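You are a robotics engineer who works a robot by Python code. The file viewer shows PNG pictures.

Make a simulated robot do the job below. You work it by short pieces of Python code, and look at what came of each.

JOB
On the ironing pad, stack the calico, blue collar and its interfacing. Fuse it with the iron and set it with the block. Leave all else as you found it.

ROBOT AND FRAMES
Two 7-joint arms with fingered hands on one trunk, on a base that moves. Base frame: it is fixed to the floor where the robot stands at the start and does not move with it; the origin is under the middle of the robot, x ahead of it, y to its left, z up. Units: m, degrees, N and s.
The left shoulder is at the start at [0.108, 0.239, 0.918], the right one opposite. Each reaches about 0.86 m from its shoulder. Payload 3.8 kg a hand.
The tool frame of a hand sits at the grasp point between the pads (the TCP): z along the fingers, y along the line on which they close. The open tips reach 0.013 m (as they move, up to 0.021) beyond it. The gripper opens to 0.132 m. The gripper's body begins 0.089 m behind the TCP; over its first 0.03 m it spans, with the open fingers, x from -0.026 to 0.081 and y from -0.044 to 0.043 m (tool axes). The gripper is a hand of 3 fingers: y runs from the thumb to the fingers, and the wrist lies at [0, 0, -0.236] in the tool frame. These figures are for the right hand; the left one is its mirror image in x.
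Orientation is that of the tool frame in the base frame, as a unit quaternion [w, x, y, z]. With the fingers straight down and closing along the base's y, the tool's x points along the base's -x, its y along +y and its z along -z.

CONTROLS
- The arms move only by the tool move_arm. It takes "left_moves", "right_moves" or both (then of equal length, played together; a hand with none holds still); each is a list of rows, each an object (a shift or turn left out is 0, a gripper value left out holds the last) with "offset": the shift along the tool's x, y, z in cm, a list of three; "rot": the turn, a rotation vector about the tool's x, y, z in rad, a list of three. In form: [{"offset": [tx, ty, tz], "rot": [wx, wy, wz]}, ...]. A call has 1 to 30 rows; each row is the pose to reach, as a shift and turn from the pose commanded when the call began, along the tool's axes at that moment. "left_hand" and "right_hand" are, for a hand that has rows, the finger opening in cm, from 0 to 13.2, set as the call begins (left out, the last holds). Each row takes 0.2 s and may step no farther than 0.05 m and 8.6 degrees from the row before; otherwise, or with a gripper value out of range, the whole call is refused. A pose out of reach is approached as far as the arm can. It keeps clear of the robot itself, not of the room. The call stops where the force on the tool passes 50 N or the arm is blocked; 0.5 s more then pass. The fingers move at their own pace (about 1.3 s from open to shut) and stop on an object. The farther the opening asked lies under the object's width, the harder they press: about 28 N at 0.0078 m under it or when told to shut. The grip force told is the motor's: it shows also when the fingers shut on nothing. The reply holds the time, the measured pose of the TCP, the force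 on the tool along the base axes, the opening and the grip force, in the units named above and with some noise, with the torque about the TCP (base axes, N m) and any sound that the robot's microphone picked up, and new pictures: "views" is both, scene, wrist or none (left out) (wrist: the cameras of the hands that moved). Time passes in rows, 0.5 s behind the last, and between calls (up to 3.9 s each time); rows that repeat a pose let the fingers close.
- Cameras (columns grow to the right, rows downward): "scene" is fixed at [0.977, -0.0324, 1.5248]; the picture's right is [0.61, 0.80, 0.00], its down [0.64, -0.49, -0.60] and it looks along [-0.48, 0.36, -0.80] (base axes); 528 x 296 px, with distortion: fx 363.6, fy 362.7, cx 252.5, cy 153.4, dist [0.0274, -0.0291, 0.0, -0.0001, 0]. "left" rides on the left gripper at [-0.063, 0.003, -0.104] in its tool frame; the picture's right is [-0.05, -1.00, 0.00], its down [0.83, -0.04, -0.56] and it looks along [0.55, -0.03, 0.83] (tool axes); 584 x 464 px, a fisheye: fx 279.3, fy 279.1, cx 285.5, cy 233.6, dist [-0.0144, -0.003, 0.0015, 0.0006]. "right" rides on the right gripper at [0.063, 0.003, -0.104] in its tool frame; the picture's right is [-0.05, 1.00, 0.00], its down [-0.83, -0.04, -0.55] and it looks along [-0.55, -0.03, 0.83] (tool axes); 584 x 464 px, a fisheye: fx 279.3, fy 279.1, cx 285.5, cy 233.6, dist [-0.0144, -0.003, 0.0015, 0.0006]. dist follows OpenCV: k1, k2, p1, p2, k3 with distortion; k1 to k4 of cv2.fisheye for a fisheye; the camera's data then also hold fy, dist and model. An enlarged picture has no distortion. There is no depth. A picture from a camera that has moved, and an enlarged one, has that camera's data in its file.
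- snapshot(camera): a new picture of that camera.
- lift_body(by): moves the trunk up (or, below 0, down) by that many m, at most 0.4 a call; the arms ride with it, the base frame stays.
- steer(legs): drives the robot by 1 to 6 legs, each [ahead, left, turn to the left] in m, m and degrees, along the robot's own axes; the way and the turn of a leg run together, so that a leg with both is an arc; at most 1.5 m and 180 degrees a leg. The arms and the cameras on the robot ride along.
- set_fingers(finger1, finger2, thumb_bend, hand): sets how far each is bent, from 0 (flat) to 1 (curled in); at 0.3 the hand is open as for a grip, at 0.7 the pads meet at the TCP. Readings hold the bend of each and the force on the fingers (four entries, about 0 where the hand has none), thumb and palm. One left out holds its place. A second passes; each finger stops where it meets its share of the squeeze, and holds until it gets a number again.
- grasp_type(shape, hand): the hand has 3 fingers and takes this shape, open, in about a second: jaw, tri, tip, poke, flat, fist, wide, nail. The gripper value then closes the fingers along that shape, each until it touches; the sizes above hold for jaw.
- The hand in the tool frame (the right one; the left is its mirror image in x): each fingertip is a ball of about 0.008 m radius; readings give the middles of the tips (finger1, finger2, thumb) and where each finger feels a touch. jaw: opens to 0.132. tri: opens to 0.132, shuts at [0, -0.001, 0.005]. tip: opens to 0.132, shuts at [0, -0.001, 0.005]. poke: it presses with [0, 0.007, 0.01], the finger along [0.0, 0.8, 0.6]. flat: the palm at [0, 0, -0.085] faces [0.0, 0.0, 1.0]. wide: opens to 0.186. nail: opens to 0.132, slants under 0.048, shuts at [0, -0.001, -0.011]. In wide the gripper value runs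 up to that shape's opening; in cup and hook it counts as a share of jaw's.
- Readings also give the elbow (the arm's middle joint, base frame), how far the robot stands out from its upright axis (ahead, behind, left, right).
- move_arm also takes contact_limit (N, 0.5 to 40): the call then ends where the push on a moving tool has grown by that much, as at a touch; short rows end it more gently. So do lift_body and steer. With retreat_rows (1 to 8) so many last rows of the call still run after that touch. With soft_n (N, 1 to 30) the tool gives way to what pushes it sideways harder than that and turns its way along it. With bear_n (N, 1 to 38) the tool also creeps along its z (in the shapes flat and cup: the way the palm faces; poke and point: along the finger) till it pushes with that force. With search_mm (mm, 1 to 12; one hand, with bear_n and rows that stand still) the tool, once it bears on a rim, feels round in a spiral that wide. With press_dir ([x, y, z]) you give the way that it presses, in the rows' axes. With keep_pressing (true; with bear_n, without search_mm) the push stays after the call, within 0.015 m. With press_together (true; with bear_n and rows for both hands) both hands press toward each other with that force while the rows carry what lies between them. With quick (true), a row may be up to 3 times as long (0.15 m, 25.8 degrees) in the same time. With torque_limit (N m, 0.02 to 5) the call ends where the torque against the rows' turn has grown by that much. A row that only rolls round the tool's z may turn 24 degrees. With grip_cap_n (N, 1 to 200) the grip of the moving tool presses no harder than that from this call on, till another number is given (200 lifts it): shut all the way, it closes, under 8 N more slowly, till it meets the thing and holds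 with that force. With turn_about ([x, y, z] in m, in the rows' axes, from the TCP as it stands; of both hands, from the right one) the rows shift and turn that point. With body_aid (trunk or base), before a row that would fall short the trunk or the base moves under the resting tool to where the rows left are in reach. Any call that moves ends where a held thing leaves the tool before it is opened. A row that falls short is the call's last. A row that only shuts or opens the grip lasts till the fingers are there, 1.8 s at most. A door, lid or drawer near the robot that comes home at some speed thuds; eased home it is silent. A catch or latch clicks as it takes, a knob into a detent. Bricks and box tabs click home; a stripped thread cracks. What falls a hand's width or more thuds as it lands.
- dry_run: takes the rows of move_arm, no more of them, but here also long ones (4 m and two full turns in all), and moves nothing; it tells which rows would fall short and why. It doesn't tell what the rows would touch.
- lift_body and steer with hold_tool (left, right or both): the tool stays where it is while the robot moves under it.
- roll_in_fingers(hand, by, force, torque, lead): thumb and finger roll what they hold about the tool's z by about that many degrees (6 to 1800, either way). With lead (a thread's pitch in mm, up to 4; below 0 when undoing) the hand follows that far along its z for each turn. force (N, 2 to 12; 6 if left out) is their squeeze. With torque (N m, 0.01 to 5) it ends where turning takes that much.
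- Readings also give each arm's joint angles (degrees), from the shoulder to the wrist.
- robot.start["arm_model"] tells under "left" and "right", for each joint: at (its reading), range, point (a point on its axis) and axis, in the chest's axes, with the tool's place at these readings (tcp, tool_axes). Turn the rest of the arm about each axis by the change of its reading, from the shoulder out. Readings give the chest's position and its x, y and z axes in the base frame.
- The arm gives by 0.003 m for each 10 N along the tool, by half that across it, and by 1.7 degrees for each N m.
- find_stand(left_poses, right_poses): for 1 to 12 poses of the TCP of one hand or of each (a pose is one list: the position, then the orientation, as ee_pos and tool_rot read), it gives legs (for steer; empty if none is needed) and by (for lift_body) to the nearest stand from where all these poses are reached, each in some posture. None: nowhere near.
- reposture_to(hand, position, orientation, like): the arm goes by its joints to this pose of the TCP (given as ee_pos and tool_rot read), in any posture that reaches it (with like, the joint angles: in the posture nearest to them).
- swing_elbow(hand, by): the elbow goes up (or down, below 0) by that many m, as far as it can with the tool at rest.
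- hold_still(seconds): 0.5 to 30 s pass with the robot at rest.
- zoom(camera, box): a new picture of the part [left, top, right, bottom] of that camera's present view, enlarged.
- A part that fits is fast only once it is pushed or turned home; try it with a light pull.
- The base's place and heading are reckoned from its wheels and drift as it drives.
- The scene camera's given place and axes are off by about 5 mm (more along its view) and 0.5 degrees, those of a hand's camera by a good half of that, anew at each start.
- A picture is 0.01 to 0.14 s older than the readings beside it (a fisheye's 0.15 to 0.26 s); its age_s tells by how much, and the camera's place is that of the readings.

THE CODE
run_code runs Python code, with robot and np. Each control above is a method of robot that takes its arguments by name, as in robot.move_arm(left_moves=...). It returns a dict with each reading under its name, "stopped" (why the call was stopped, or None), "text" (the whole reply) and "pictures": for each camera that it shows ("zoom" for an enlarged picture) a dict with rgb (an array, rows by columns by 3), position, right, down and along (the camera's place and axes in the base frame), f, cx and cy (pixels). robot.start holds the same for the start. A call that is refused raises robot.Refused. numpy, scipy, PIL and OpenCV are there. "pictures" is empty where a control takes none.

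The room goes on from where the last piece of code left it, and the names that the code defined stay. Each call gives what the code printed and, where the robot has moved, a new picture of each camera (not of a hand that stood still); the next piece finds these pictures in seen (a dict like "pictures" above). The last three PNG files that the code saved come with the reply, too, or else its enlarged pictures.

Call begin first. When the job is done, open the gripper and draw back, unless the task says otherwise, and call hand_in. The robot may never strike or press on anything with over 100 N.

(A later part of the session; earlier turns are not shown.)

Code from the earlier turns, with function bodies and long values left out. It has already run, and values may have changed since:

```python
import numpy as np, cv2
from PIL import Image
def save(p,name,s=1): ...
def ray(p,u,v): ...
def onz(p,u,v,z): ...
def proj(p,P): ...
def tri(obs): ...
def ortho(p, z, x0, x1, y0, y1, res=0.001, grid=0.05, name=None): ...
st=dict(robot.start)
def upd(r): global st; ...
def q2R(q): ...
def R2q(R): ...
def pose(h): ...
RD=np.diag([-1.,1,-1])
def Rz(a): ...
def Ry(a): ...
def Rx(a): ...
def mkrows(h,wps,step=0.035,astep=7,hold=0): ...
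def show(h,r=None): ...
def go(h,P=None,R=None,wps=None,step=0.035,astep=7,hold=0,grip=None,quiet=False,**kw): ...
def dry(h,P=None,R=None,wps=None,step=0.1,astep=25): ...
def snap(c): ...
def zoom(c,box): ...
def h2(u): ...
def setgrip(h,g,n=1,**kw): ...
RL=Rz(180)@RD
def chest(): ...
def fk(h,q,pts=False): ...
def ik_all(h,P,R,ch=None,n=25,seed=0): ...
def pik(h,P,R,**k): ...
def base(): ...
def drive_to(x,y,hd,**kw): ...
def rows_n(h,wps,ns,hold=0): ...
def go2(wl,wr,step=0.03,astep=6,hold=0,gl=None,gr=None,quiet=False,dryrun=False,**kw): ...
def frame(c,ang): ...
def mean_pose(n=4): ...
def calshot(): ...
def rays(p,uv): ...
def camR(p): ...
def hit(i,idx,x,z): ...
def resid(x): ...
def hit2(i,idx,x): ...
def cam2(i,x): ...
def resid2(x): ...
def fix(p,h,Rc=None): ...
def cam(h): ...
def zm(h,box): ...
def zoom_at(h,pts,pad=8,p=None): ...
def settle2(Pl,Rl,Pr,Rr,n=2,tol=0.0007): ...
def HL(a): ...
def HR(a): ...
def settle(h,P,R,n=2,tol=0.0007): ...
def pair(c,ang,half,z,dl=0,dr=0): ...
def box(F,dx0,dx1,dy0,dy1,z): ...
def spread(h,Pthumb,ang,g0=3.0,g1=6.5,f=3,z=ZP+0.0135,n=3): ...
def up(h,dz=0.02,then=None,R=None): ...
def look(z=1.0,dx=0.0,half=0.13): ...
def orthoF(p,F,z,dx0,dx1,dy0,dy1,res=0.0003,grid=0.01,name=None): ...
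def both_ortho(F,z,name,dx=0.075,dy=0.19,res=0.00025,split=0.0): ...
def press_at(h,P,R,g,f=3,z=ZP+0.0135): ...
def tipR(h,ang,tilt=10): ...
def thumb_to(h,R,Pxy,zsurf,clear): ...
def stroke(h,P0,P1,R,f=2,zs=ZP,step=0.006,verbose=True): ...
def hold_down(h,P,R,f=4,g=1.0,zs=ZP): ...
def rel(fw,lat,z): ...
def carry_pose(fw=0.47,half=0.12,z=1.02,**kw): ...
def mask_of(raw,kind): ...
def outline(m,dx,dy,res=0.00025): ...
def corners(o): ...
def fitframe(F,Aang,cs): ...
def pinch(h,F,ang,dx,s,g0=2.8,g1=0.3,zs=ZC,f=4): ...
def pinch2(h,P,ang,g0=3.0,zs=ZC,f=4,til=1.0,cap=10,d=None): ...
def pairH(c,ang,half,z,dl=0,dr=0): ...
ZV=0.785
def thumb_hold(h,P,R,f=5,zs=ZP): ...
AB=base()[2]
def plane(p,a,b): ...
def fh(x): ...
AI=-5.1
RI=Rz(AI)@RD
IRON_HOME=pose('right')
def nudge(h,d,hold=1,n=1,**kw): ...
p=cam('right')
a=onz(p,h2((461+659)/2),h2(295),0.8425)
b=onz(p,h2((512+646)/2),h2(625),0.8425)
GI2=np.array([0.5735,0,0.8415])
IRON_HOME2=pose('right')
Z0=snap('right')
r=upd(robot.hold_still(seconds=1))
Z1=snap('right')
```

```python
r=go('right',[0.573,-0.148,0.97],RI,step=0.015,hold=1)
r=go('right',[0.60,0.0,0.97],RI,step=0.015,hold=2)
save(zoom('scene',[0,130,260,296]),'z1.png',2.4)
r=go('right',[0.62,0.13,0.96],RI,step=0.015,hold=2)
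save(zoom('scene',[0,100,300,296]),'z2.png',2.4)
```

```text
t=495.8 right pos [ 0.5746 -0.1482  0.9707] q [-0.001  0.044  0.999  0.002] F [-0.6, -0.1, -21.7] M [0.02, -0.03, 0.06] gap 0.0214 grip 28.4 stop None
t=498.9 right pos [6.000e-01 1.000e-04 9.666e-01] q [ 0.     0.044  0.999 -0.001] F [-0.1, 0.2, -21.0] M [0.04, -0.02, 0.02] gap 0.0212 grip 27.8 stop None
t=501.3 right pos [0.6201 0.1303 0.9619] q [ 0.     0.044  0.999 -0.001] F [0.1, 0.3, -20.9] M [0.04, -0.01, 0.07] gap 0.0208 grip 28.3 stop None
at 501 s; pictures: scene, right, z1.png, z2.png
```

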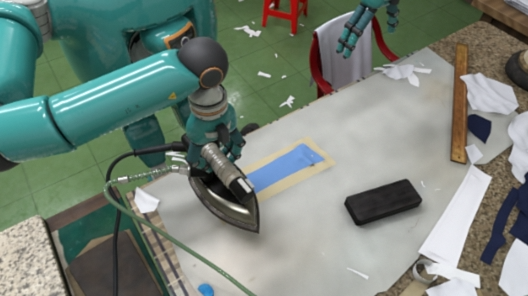

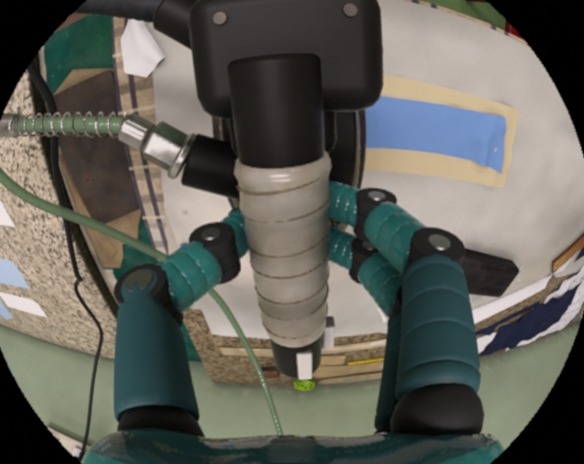

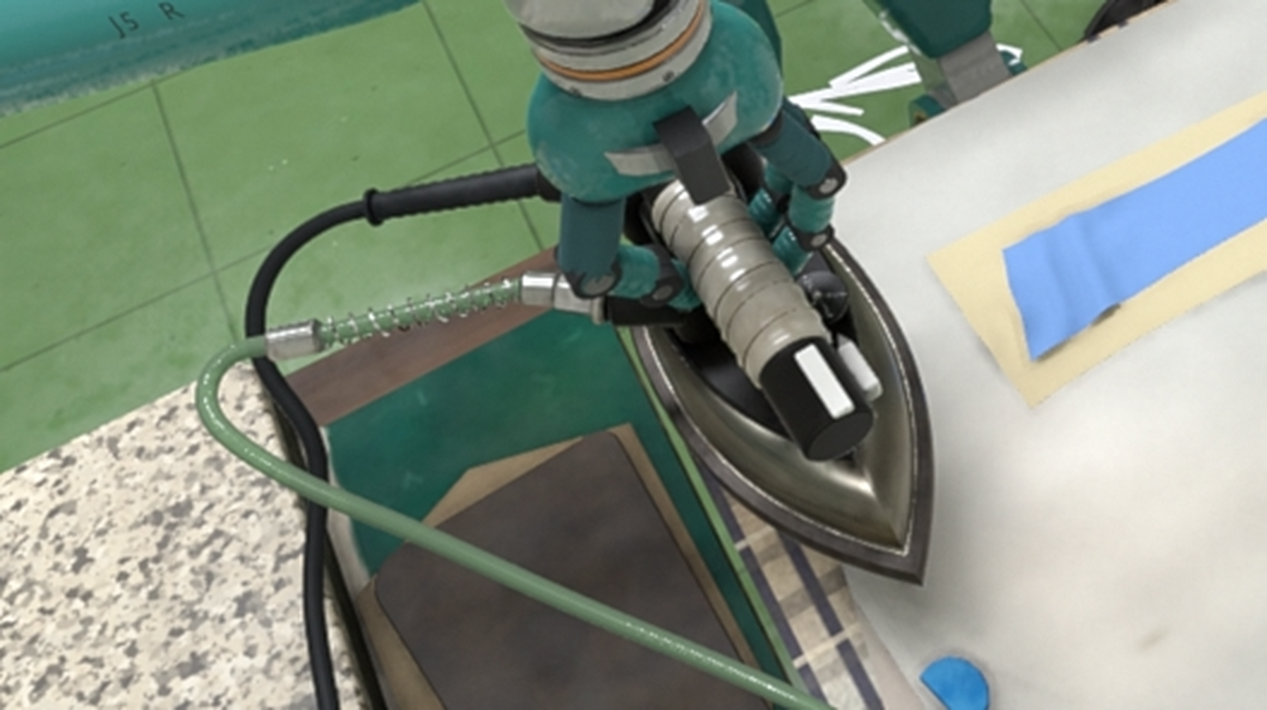

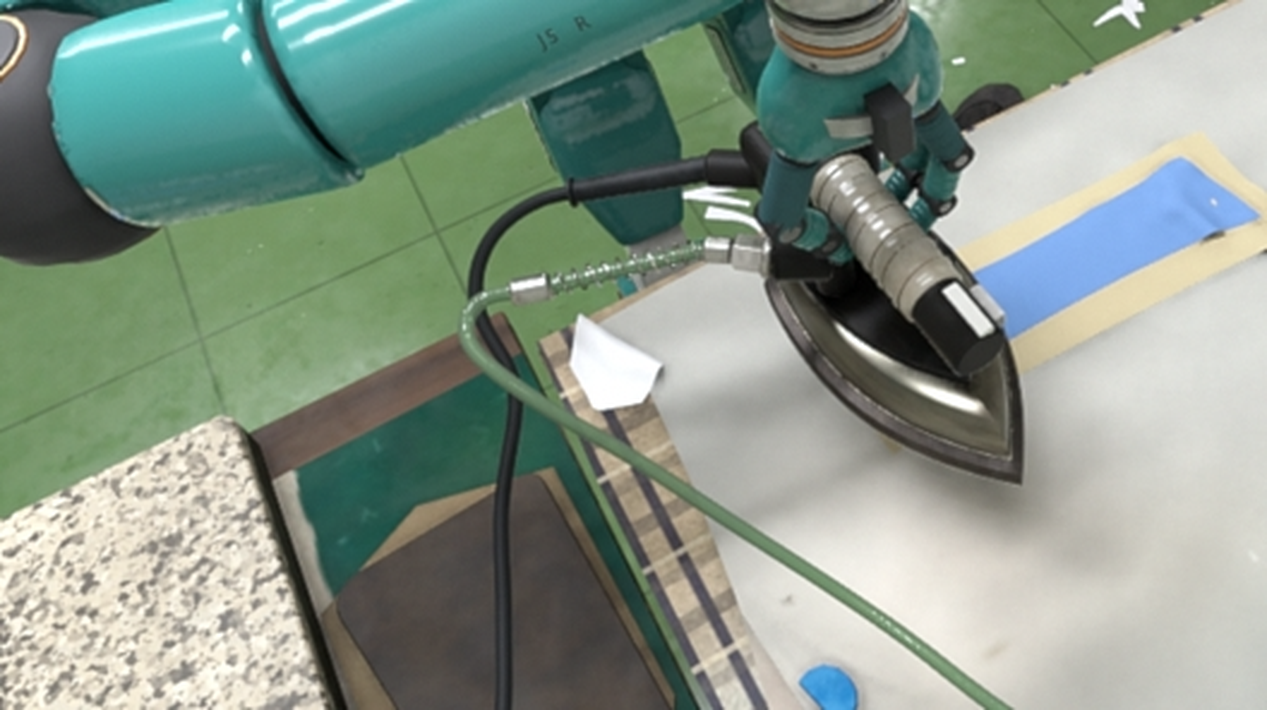

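```python
RLs=Rz(AB-90)@RL
dry('left',wps=[([0.62,0.50,0.98],Rz(AB-45)@RL),([0.64,0.40,0.94],RLs)])
go('left',wps=[([0.62,0.50,0.98],Rz(AB-45)@RL),([0.64,0.40,0.94],RLs)],hold=2,grip=13.2)
pL=cam('left')
zL=zoom_at('left',[[x,y,z] for x in(0.5,0.78) for y in(0.08,0.2) for z in(0.84,0.96)],pad=2); save(zL,'z1.png',2)
FP=frame((0.625,0.27),-7.5); AP=-7.5
zc=zoom_at('left',box(FP,-0.08,0.08,-0.19,0.19,ZV),pad=2); _=orthoF(pL,FP,ZV,-0.08,0.08,-0.2,0.2,0.0003,name='o1.png')
```

```text
every row is in reach
left fingertips at the last pose, as now bent (base frame): [[0.567, 0.423, 0.935], [0.564, 0.399, 0.935], [0.713, 0.395, 0.936]]
t=505.5 left pos [0.6386 0.4015 0.9394] q [-0.001 -0.666  0.746  0.001] F [0.3, -0.3, 0.0] M [0.01, 0.02, 0.0] gap 0.1313 grip 0.0 stop None
at 506 s; pictures: scene, left, z1.png, o1.png
```

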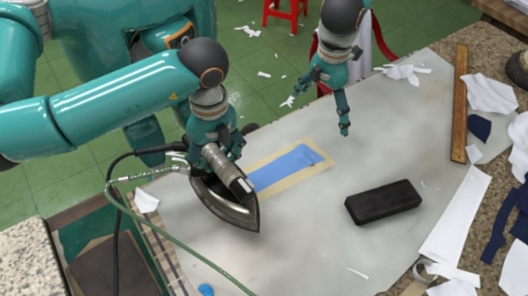

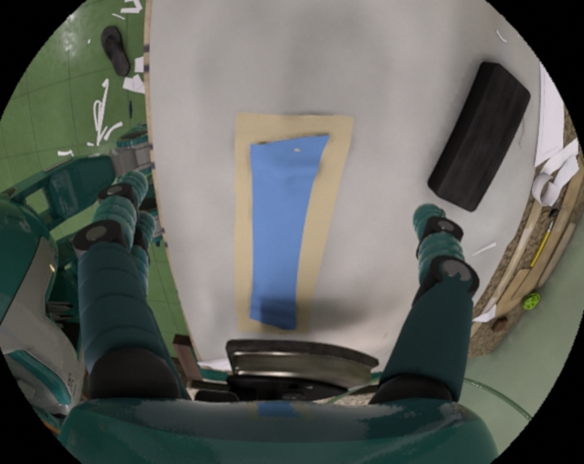

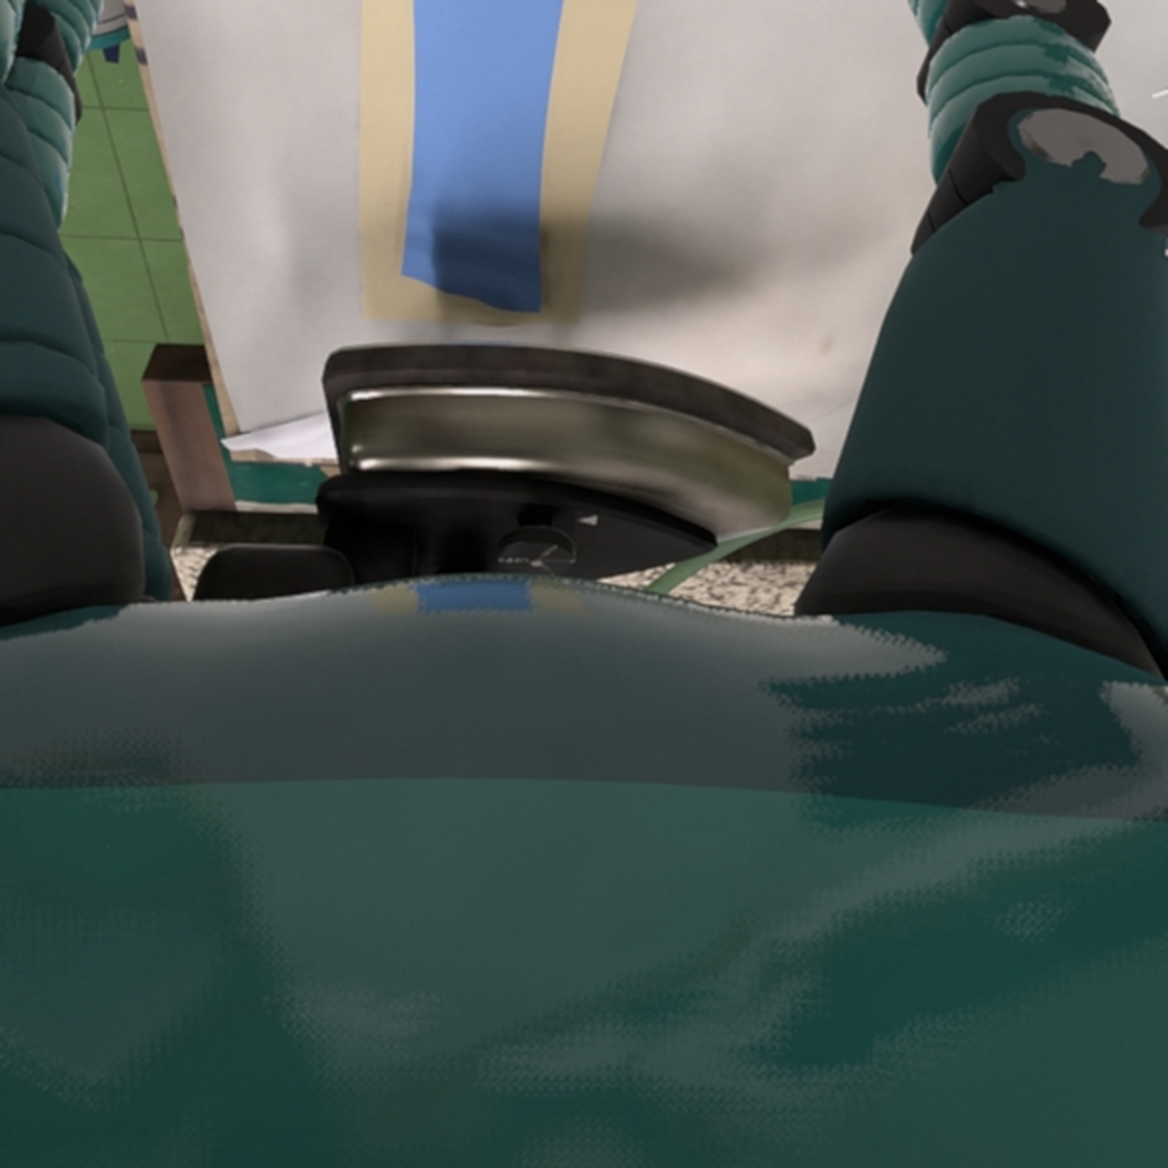

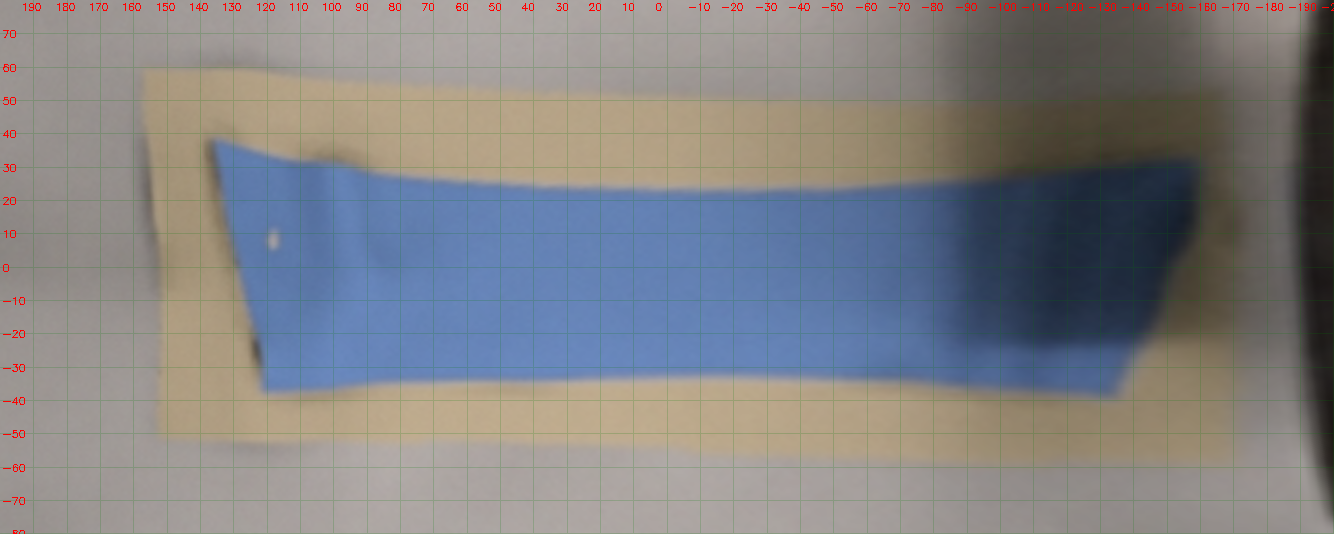

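```python
pr,Rr=pose('right'); FT=frame(pr[:2],AI); ex=FT(1,0,0)-FT(0,0,0); ey=FT(0,1,0)-FT(0,0,0)
pts=[(325,362),(332,351),(345,348),(400,345),(480,344),(560,347),(620,358),(690,378),(750,402),(811,431)]
for dz in(0.105,0.11,0.115):
    print(dz,[(round(float((onz(zL,h2(u),h2(v),pr[2]-dz)-pr)@ex)*1000),round(float((onz(zL,h2(u),h2(v),pr[2]-dz)-pr)@ey)*1000)) for u,v in pts])
```

```text
0.105 [(-71, 40), (-67, 47), (-62, 49), (-40, 52), (-9, 54), (22, 53), (47, 46), (77, 33), (105, 17), (135, -4)]
0.11 [(-72, 32), (-69, 40), (-64, 42), (-41, 45), (-9, 46), (23, 45), (48, 39), (79, 25), (107, 9), (139, -13)]
0.115 [(-74, 25), (-71, 32), (-65, 35), (-42, 37), (-9, 39), (24, 38), (50, 31), (81, 18), (110, 0), (143, -22)]
at 506 s; pictures: none, as the robot has not moved
```

```python
AP=-8.2; FP=frame(FP(-0.001,-0.009,0)[:2],AP); RP=Rz(AP)@RD
go('left',[0.66,0.56,0.96],RLs,quiet=True)
go('right',FP(0.005,0,0.95),RP,step=0.015,quiet=True)
r=go('right',FP(0.005,0,0.900),RP,step=0.01,hold=1); t0=st['clock']
r=upd(robot.move_arm(right_moves=[{}]*10,bear_n=22)); show('right',r); print(st['right_fingertips'])
zs=zoom('scene',[150,100,370,260]); Zp=snap('right')
r=nudge('right',[0,0,0.035],n=4); show('right',r); print('dwell',st['clock']-t0)
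save(zs,'z1.png',2)
```

```text
t=511.6 right pos [0.6269 0.2606 0.9004] q [-0.002  0.073  0.997 -0.002] F [1.4, -1.1, -21.1] M [-0.04, -0.02, 0.26] gap 0.0209 grip 28.0 stop None
t=513.8 right pos [0.6291 0.2611 0.8886] q [0.001 0.073 0.997 0.001] F [2.3, -3.7, 1.4] M [-0.03, 0.02, 0.24] gap 0.0216 grip 28.3 stop None
[[0.0126, 0.0176, 0.0046], [-0.0123, 0.0189, 0.0056], [-0.0001, -0.0189, 0.0042]]
t=515.0 right pos [0.6269 0.2597 0.9144] q [-0.001  0.072  0.997 -0.001] F [1.1, -0.1, -20.8] M [0.02, -0.08, 0.24] gap 0.0211 grip 27.9 stop None
dwell 3.3999999999999773
at 515 s; pictures: scene, right, left, z1.png
```

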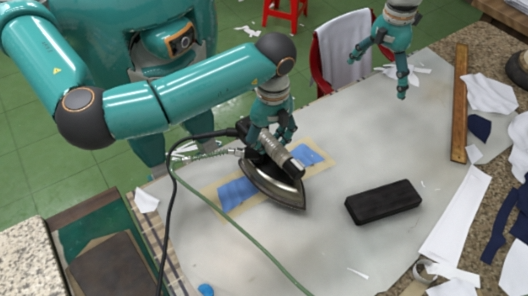

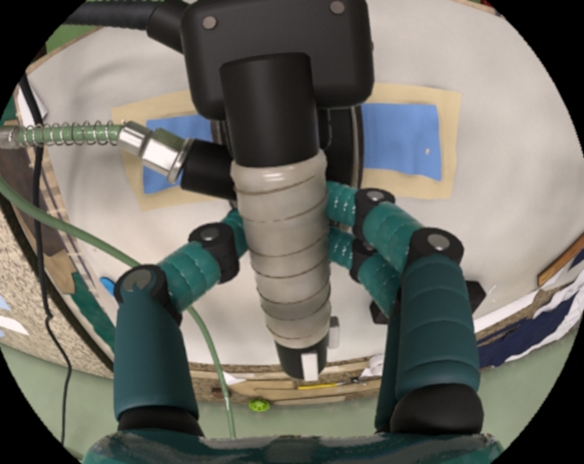

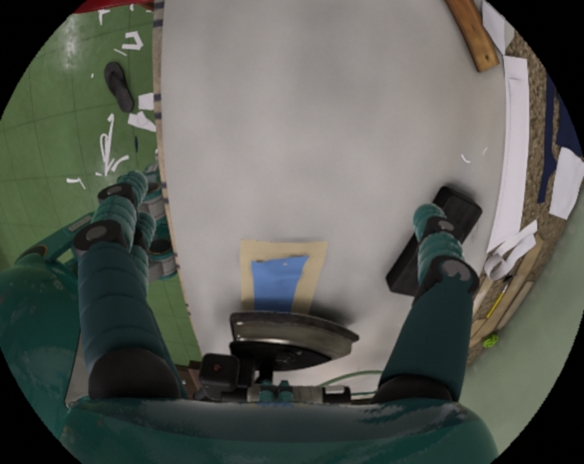

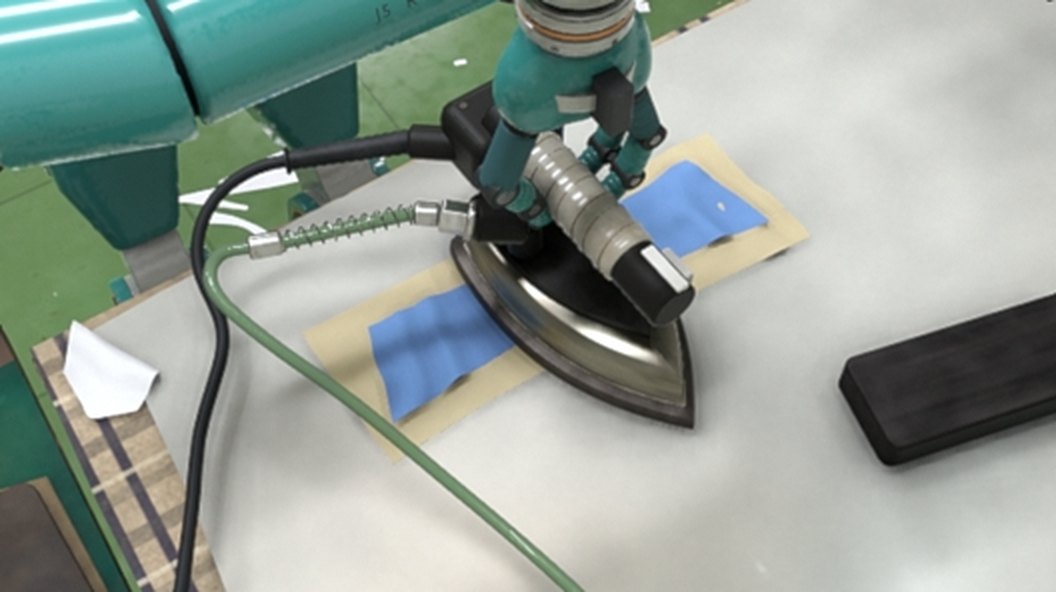

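```python
for s_ in(0.04,0.08,0.115):
    r=go('right',FP(0.005,s_,0.92),RP,step=0.008,hold=3)
save(zoom('scene',[100,100,400,296]),'z1.png',2.4)
save(snap('right'),'r.png',2)
```

```text
t=517.1 right pos [0.6338 0.301  0.9206] q [-0.002  0.071  0.997 -0.002] F [1.0, -1.1, -21.3] M [-0.01, -0.07, 0.36] gap 0.0211 grip 28.7 stop None
t=518.9 right pos [0.6396 0.3384 0.9202] q [0.001 0.07  0.998 0.001] F [1.1, -0.7, -21.0] M [-0.03, -0.01, 0.41] gap 0.0212 grip 28.2 stop None
t=520.7 right pos [0.6452 0.3735 0.9201] q [0.    0.068 0.998 0.001] F [2.2, -2.9, -21.0] M [-0.03, -0.04, 0.53] gap 0.0211 grip 28.0 stop None
at 521 s; pictures: scene, right, z1.png, r.png
```

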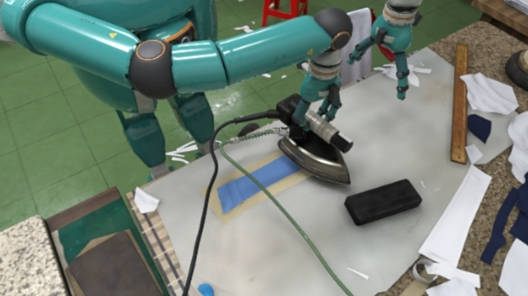

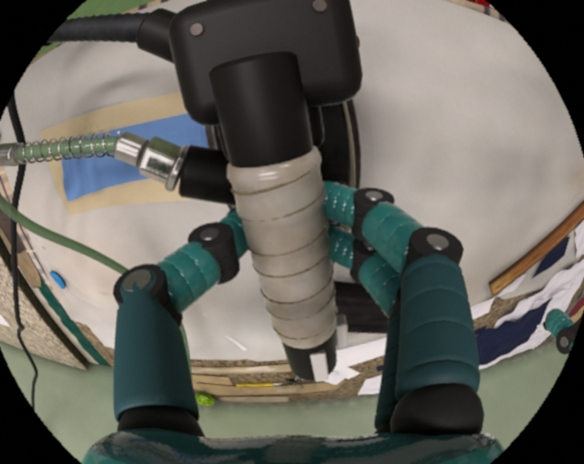

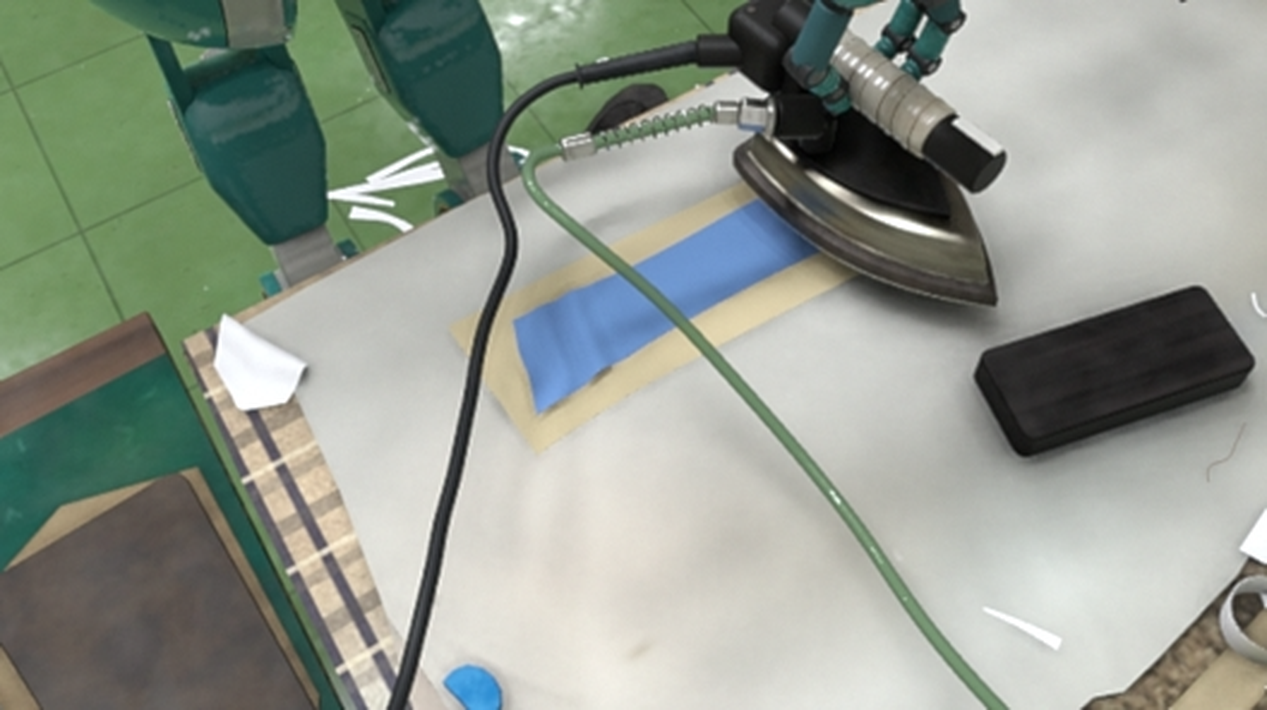

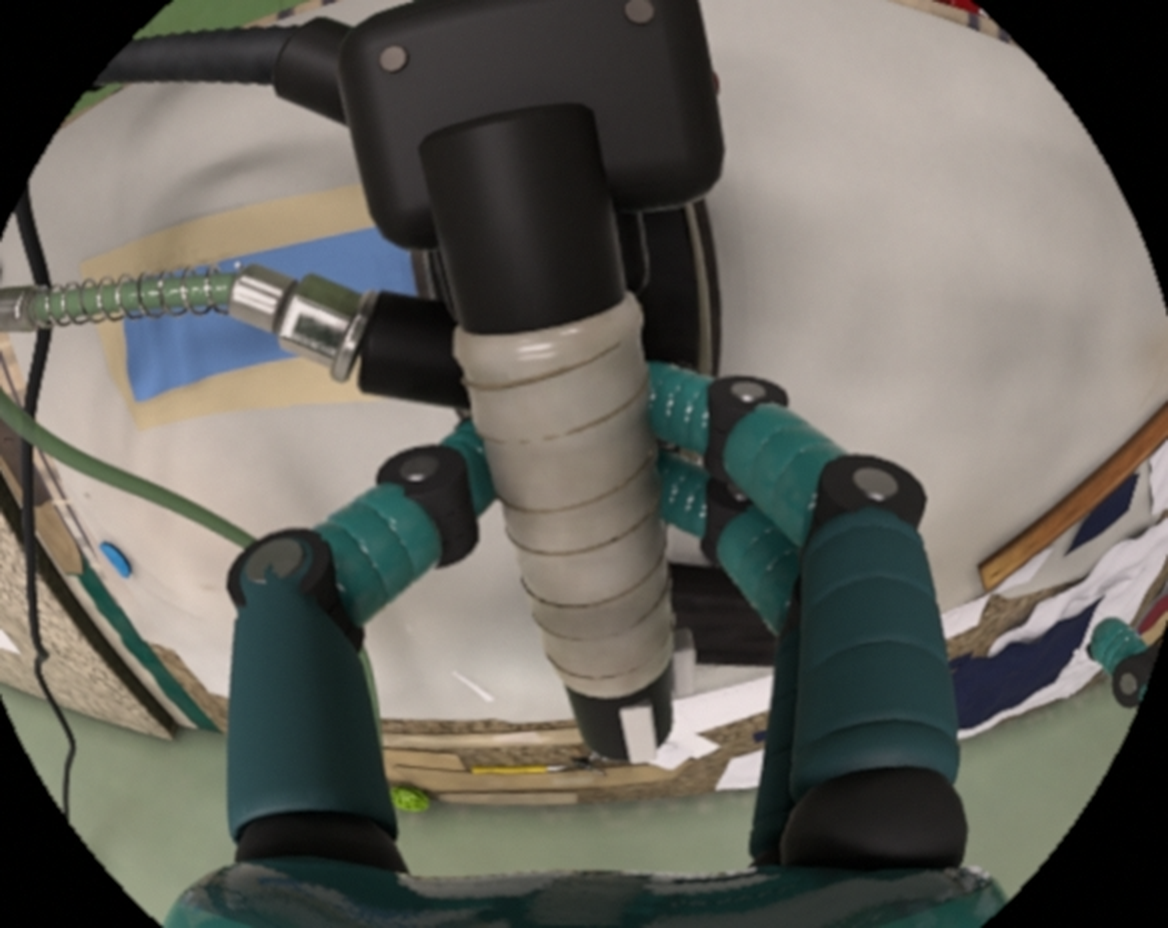

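```python
r=go('right',FP(0.0,0.10,0.95),RP,step=0.01,hold=1)
go('left',[0.80,0.56,0.96],RLs,quiet=True,hold=2); show('left')
zB1=zoom_at('left',[[x,y,z] for x in(0.76,0.92) for y in(0.33,0.56) for z in(0.78,0.83)],pad=4); save(zB1,'z1.png',2)
_=ortho(zB1,0.82,0.72,0.95,0.3,0.6,res=0.0003,grid=0.01,name='o1.png')
_=ortho(pL,0.82,0.72,0.95,0.3,0.6,res=0.0003,grid=0.01,name='o2.png')
```

```text
t=521.9 right pos [0.6373 0.3609 0.9497] q [0.001 0.074 0.997 0.   ] F [2.3, -2.1, -21.1] M [-0.03, -0.02, 0.45] gap 0.0211 grip 27.9 stop None
t=523.7 left pos [0.7992 0.5612 0.961 ] q [ 0.    -0.67   0.742  0.   ] F [0.2, -0.5, -0.3] M [0.0, -0.02, 0.02] gap 0.1313 grip 0.1 stop None
at 524 s; pictures: scene, right, left, z1.png, o1.png, o2.png
```

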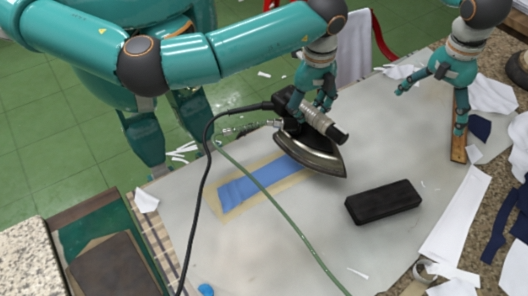

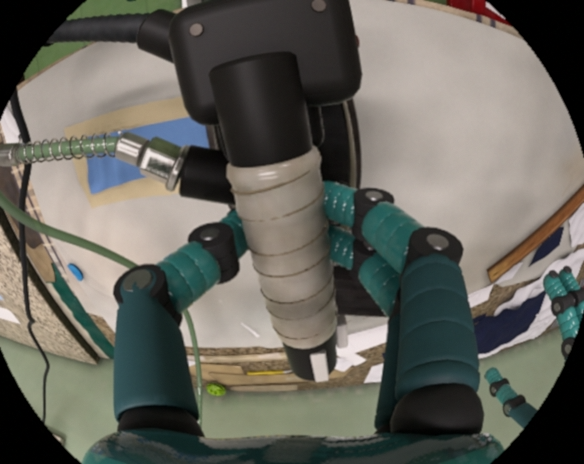

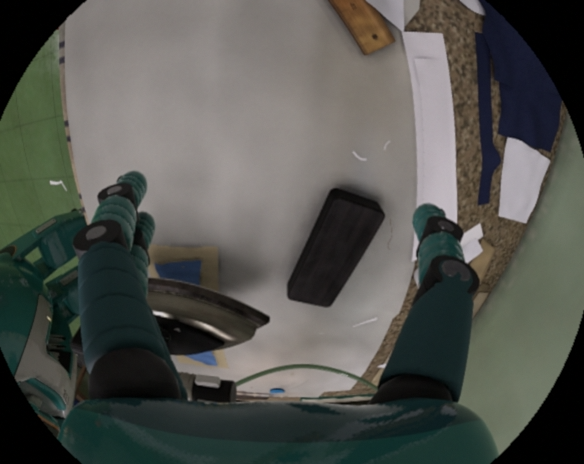

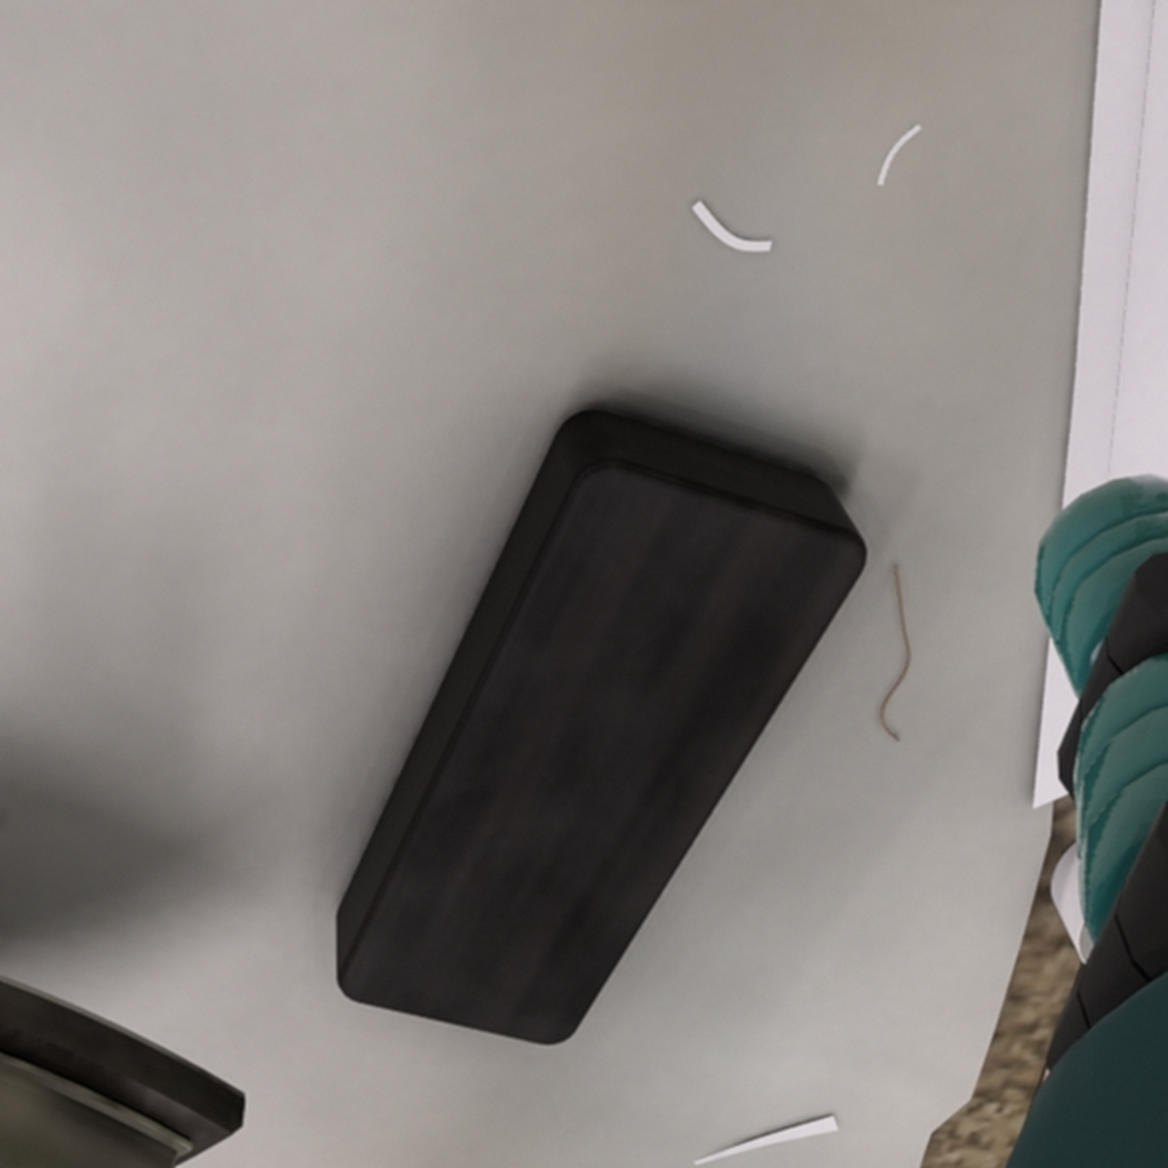

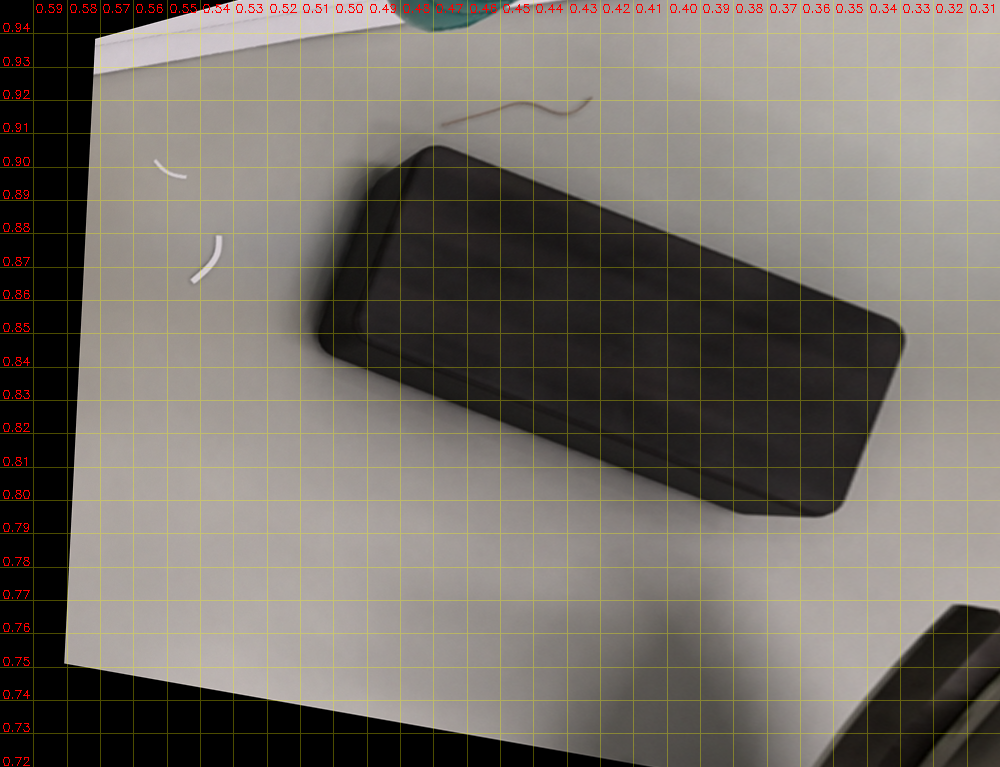

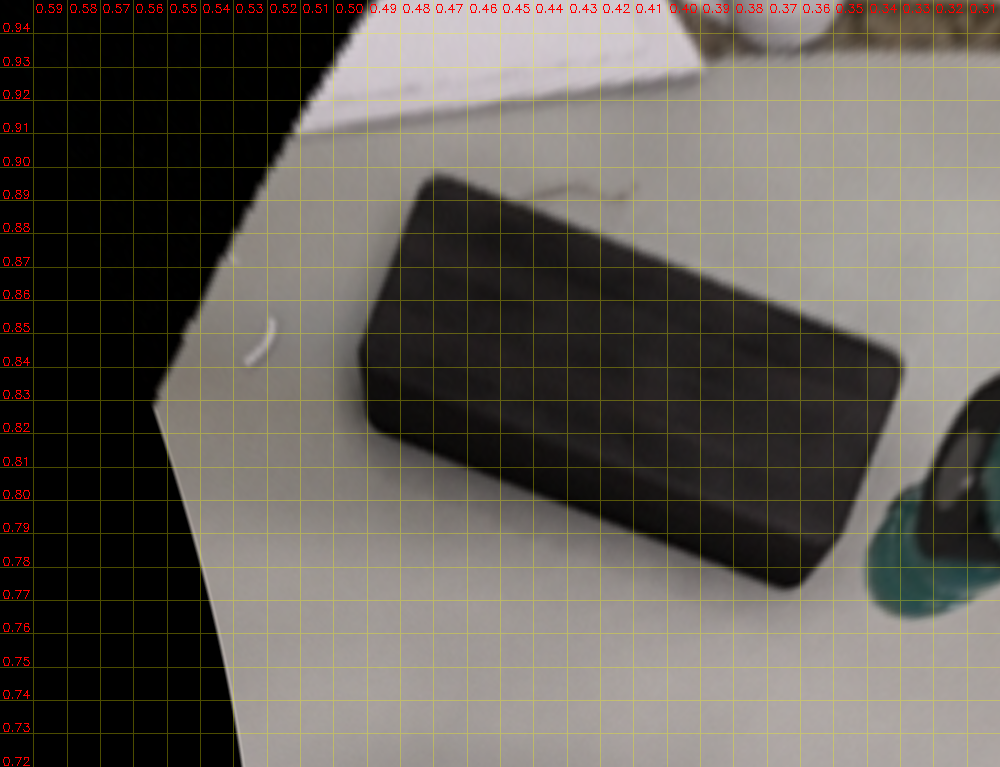

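```python
go('left',[0.70,0.58,0.98],RLs,quiet=True)
def iron_press(dx,s_,rows=12,f=25,R=None,zlift=0.03,shot=None):
    R=RP if R is None else R
    P=FP(dx,s_,0.92)
    go('right',P,R,step=0.012,quiet=True,hold=1)
    go('right',FP(dx,s_,0.899),R,step=0.007,hold=1,quiet=True); t0=st['clock']
    r=upd(robot.move_arm(right_moves=[{}]*rows,bear_n=f)); show('right',r)
    if shot: save(zoom('scene',[150,100,400,270]),shot,2)
    r=nudge('right',[0,0,zlift+0.01],n=4); print('  dwell<=%.1f'%(st['clock']-t0))
iron_press(0.0,0.108,rows=16,shot='z1.png')
go('right',FP(0.0,-0.02,0.95),RP,step=0.012,quiet=True,hold=1); show('right')
zl=zoom_at('left',box(FP,-0.07,0.07,0.04,0.18,ZV),pad=4); _=orthoF(zl,FP,ZV,-0.07,0.07,0.0,0.19,0.0002,name='o1.png')
save(zoom('scene',[270,120,350,180]),'z2.png',2)
```

```text
t=530.8 right pos [0.6397 0.3664 0.8894] q [0.003 0.074 0.997 0.002] F [2.4, -4.1, 3.8] M [-0.04, 0.08, 0.34] gap 0.0223 grip 27.5 stop None
  dwell<=4.8
t=535.0 right pos [0.618  0.2431 0.9515] q [-0.001  0.074  0.997  0.002] F [0.7, -0.3, -22.0] M [0.07, -0.03, 0.11] gap 0.0212 grip 27.4 stop None
at 535 s; pictures: scene, right, left, z1.png, o1.png, z2.png
```

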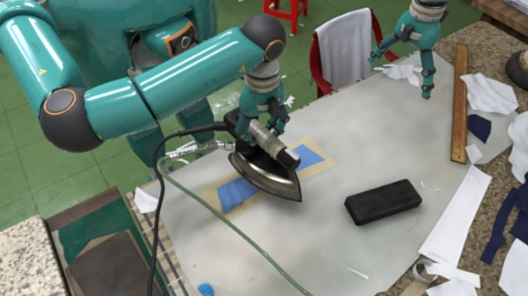

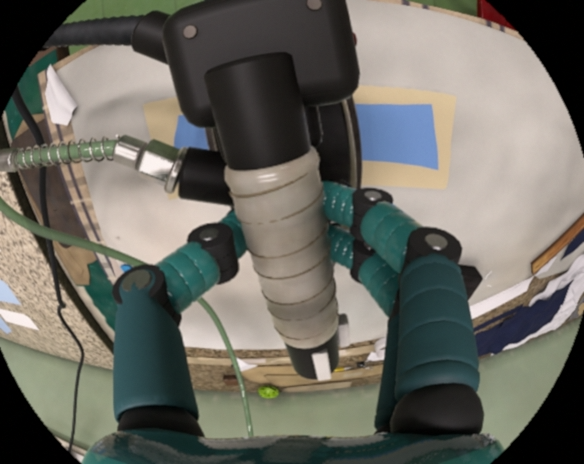

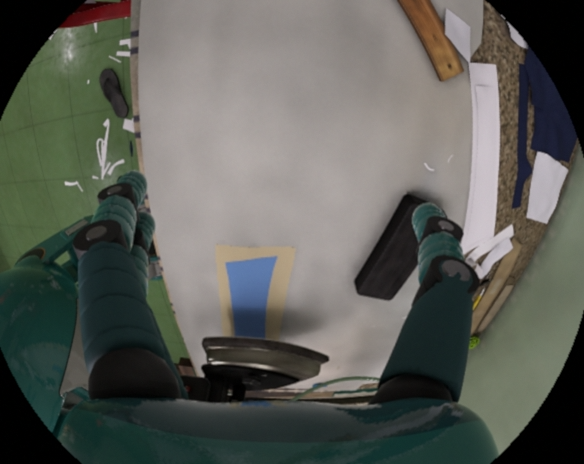

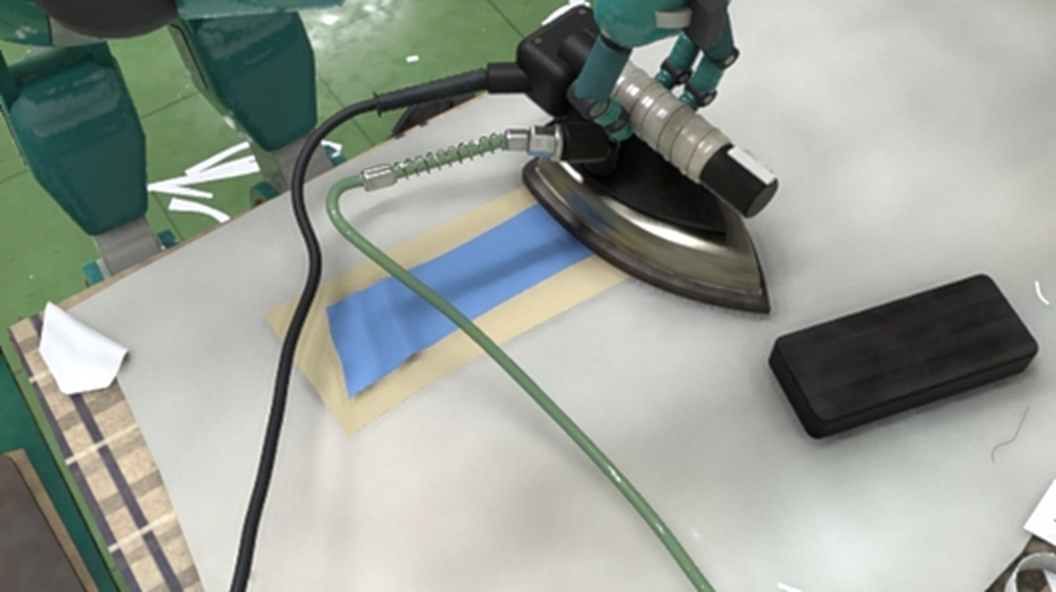

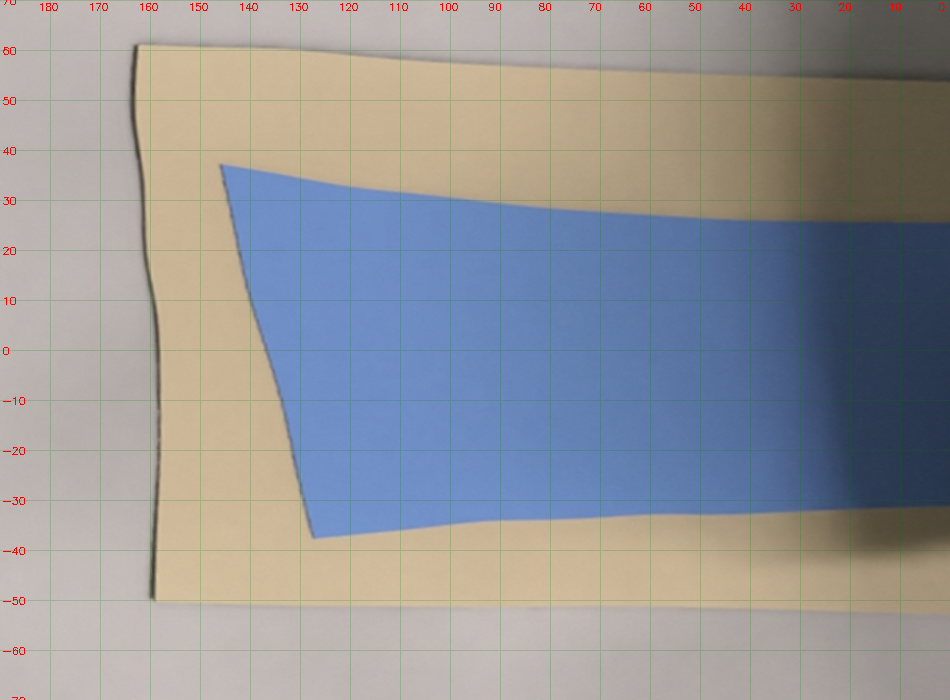

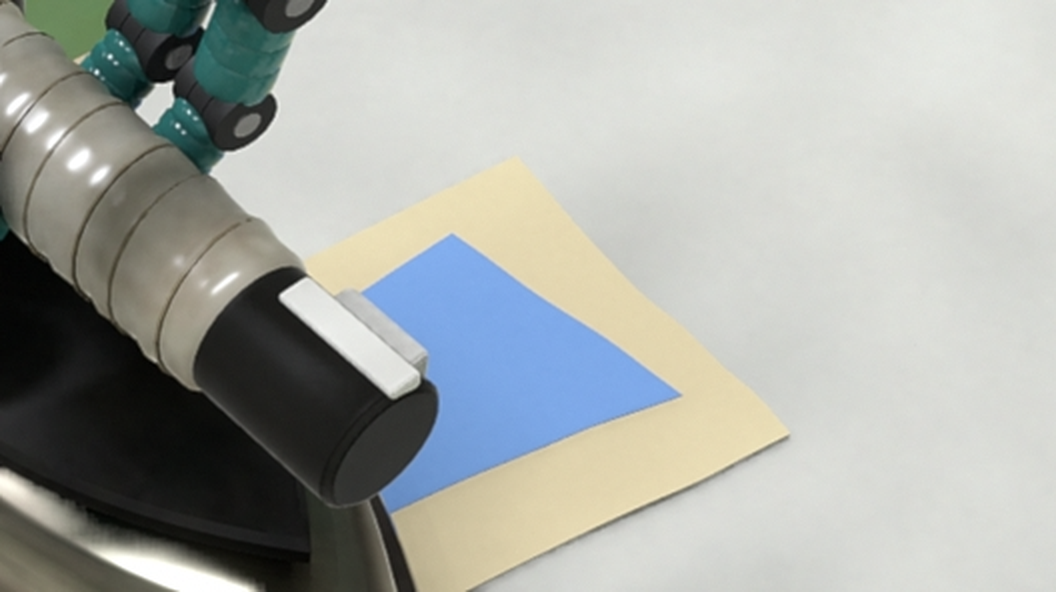

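```python
def iron_yaw():
    p=cam('right'); pr,Rr=pose('right')
    g=cv2.cvtColor(p['rgb'],cv2.COLOR_RGB2GRAY)
    sub=g[345:390,280:345]; m=(sub>sub.max()*0.85)
    return p
RP2=Rz(AP-11)@RD
iron_press(0.003,-0.075,rows=11,R=RP2)
iron_press(0.003,-0.118,rows=13,R=RP2,shot='z1.png')
go('right',FP(-0.02,-0.24,0.97),RP2,step=0.012,quiet=True,hold=1); show('right')
go('left',FP(0.0,0.08,0.96),RLs,quiet=True,hold=2)
zl=zoom_at('left',box(FP,-0.07,0.07,-0.18,0.18,ZV),pad=4); _=orthoF(zl,FP,ZV,-0.075,0.075,-0.19,0.19,0.00025,name='o1.png')
```

```text
t=540.6 right pos [0.6161 0.1864 0.8737] q [-0.002  0.167  0.986 -0.002] F [1.4, -2.8, -10.7] M [0.04, 0.06, 0.17] gap 0.0156 grip 28.2 stop None
  dwell<=4.0
t=547.6 right pos [0.6089 0.1438 0.8678] q [0.005 0.166 0.986 0.   ] F [0.9, -2.3, 3.6] M [0.02, 0.03, 0.22] gap 0.0087 grip 28.4 stop None
  dwell<=4.1
t=551.9 right pos [0.5704 0.0256 0.9687] q [-0.002  0.166  0.986  0.001] F [0.8, -0.6, -21.8] M [-0.06, -0.02, 0.11] gap 0.0052 grip 27.5 stop None
at 555 s; pictures: scene, right, left, z1.png, o1.png
```

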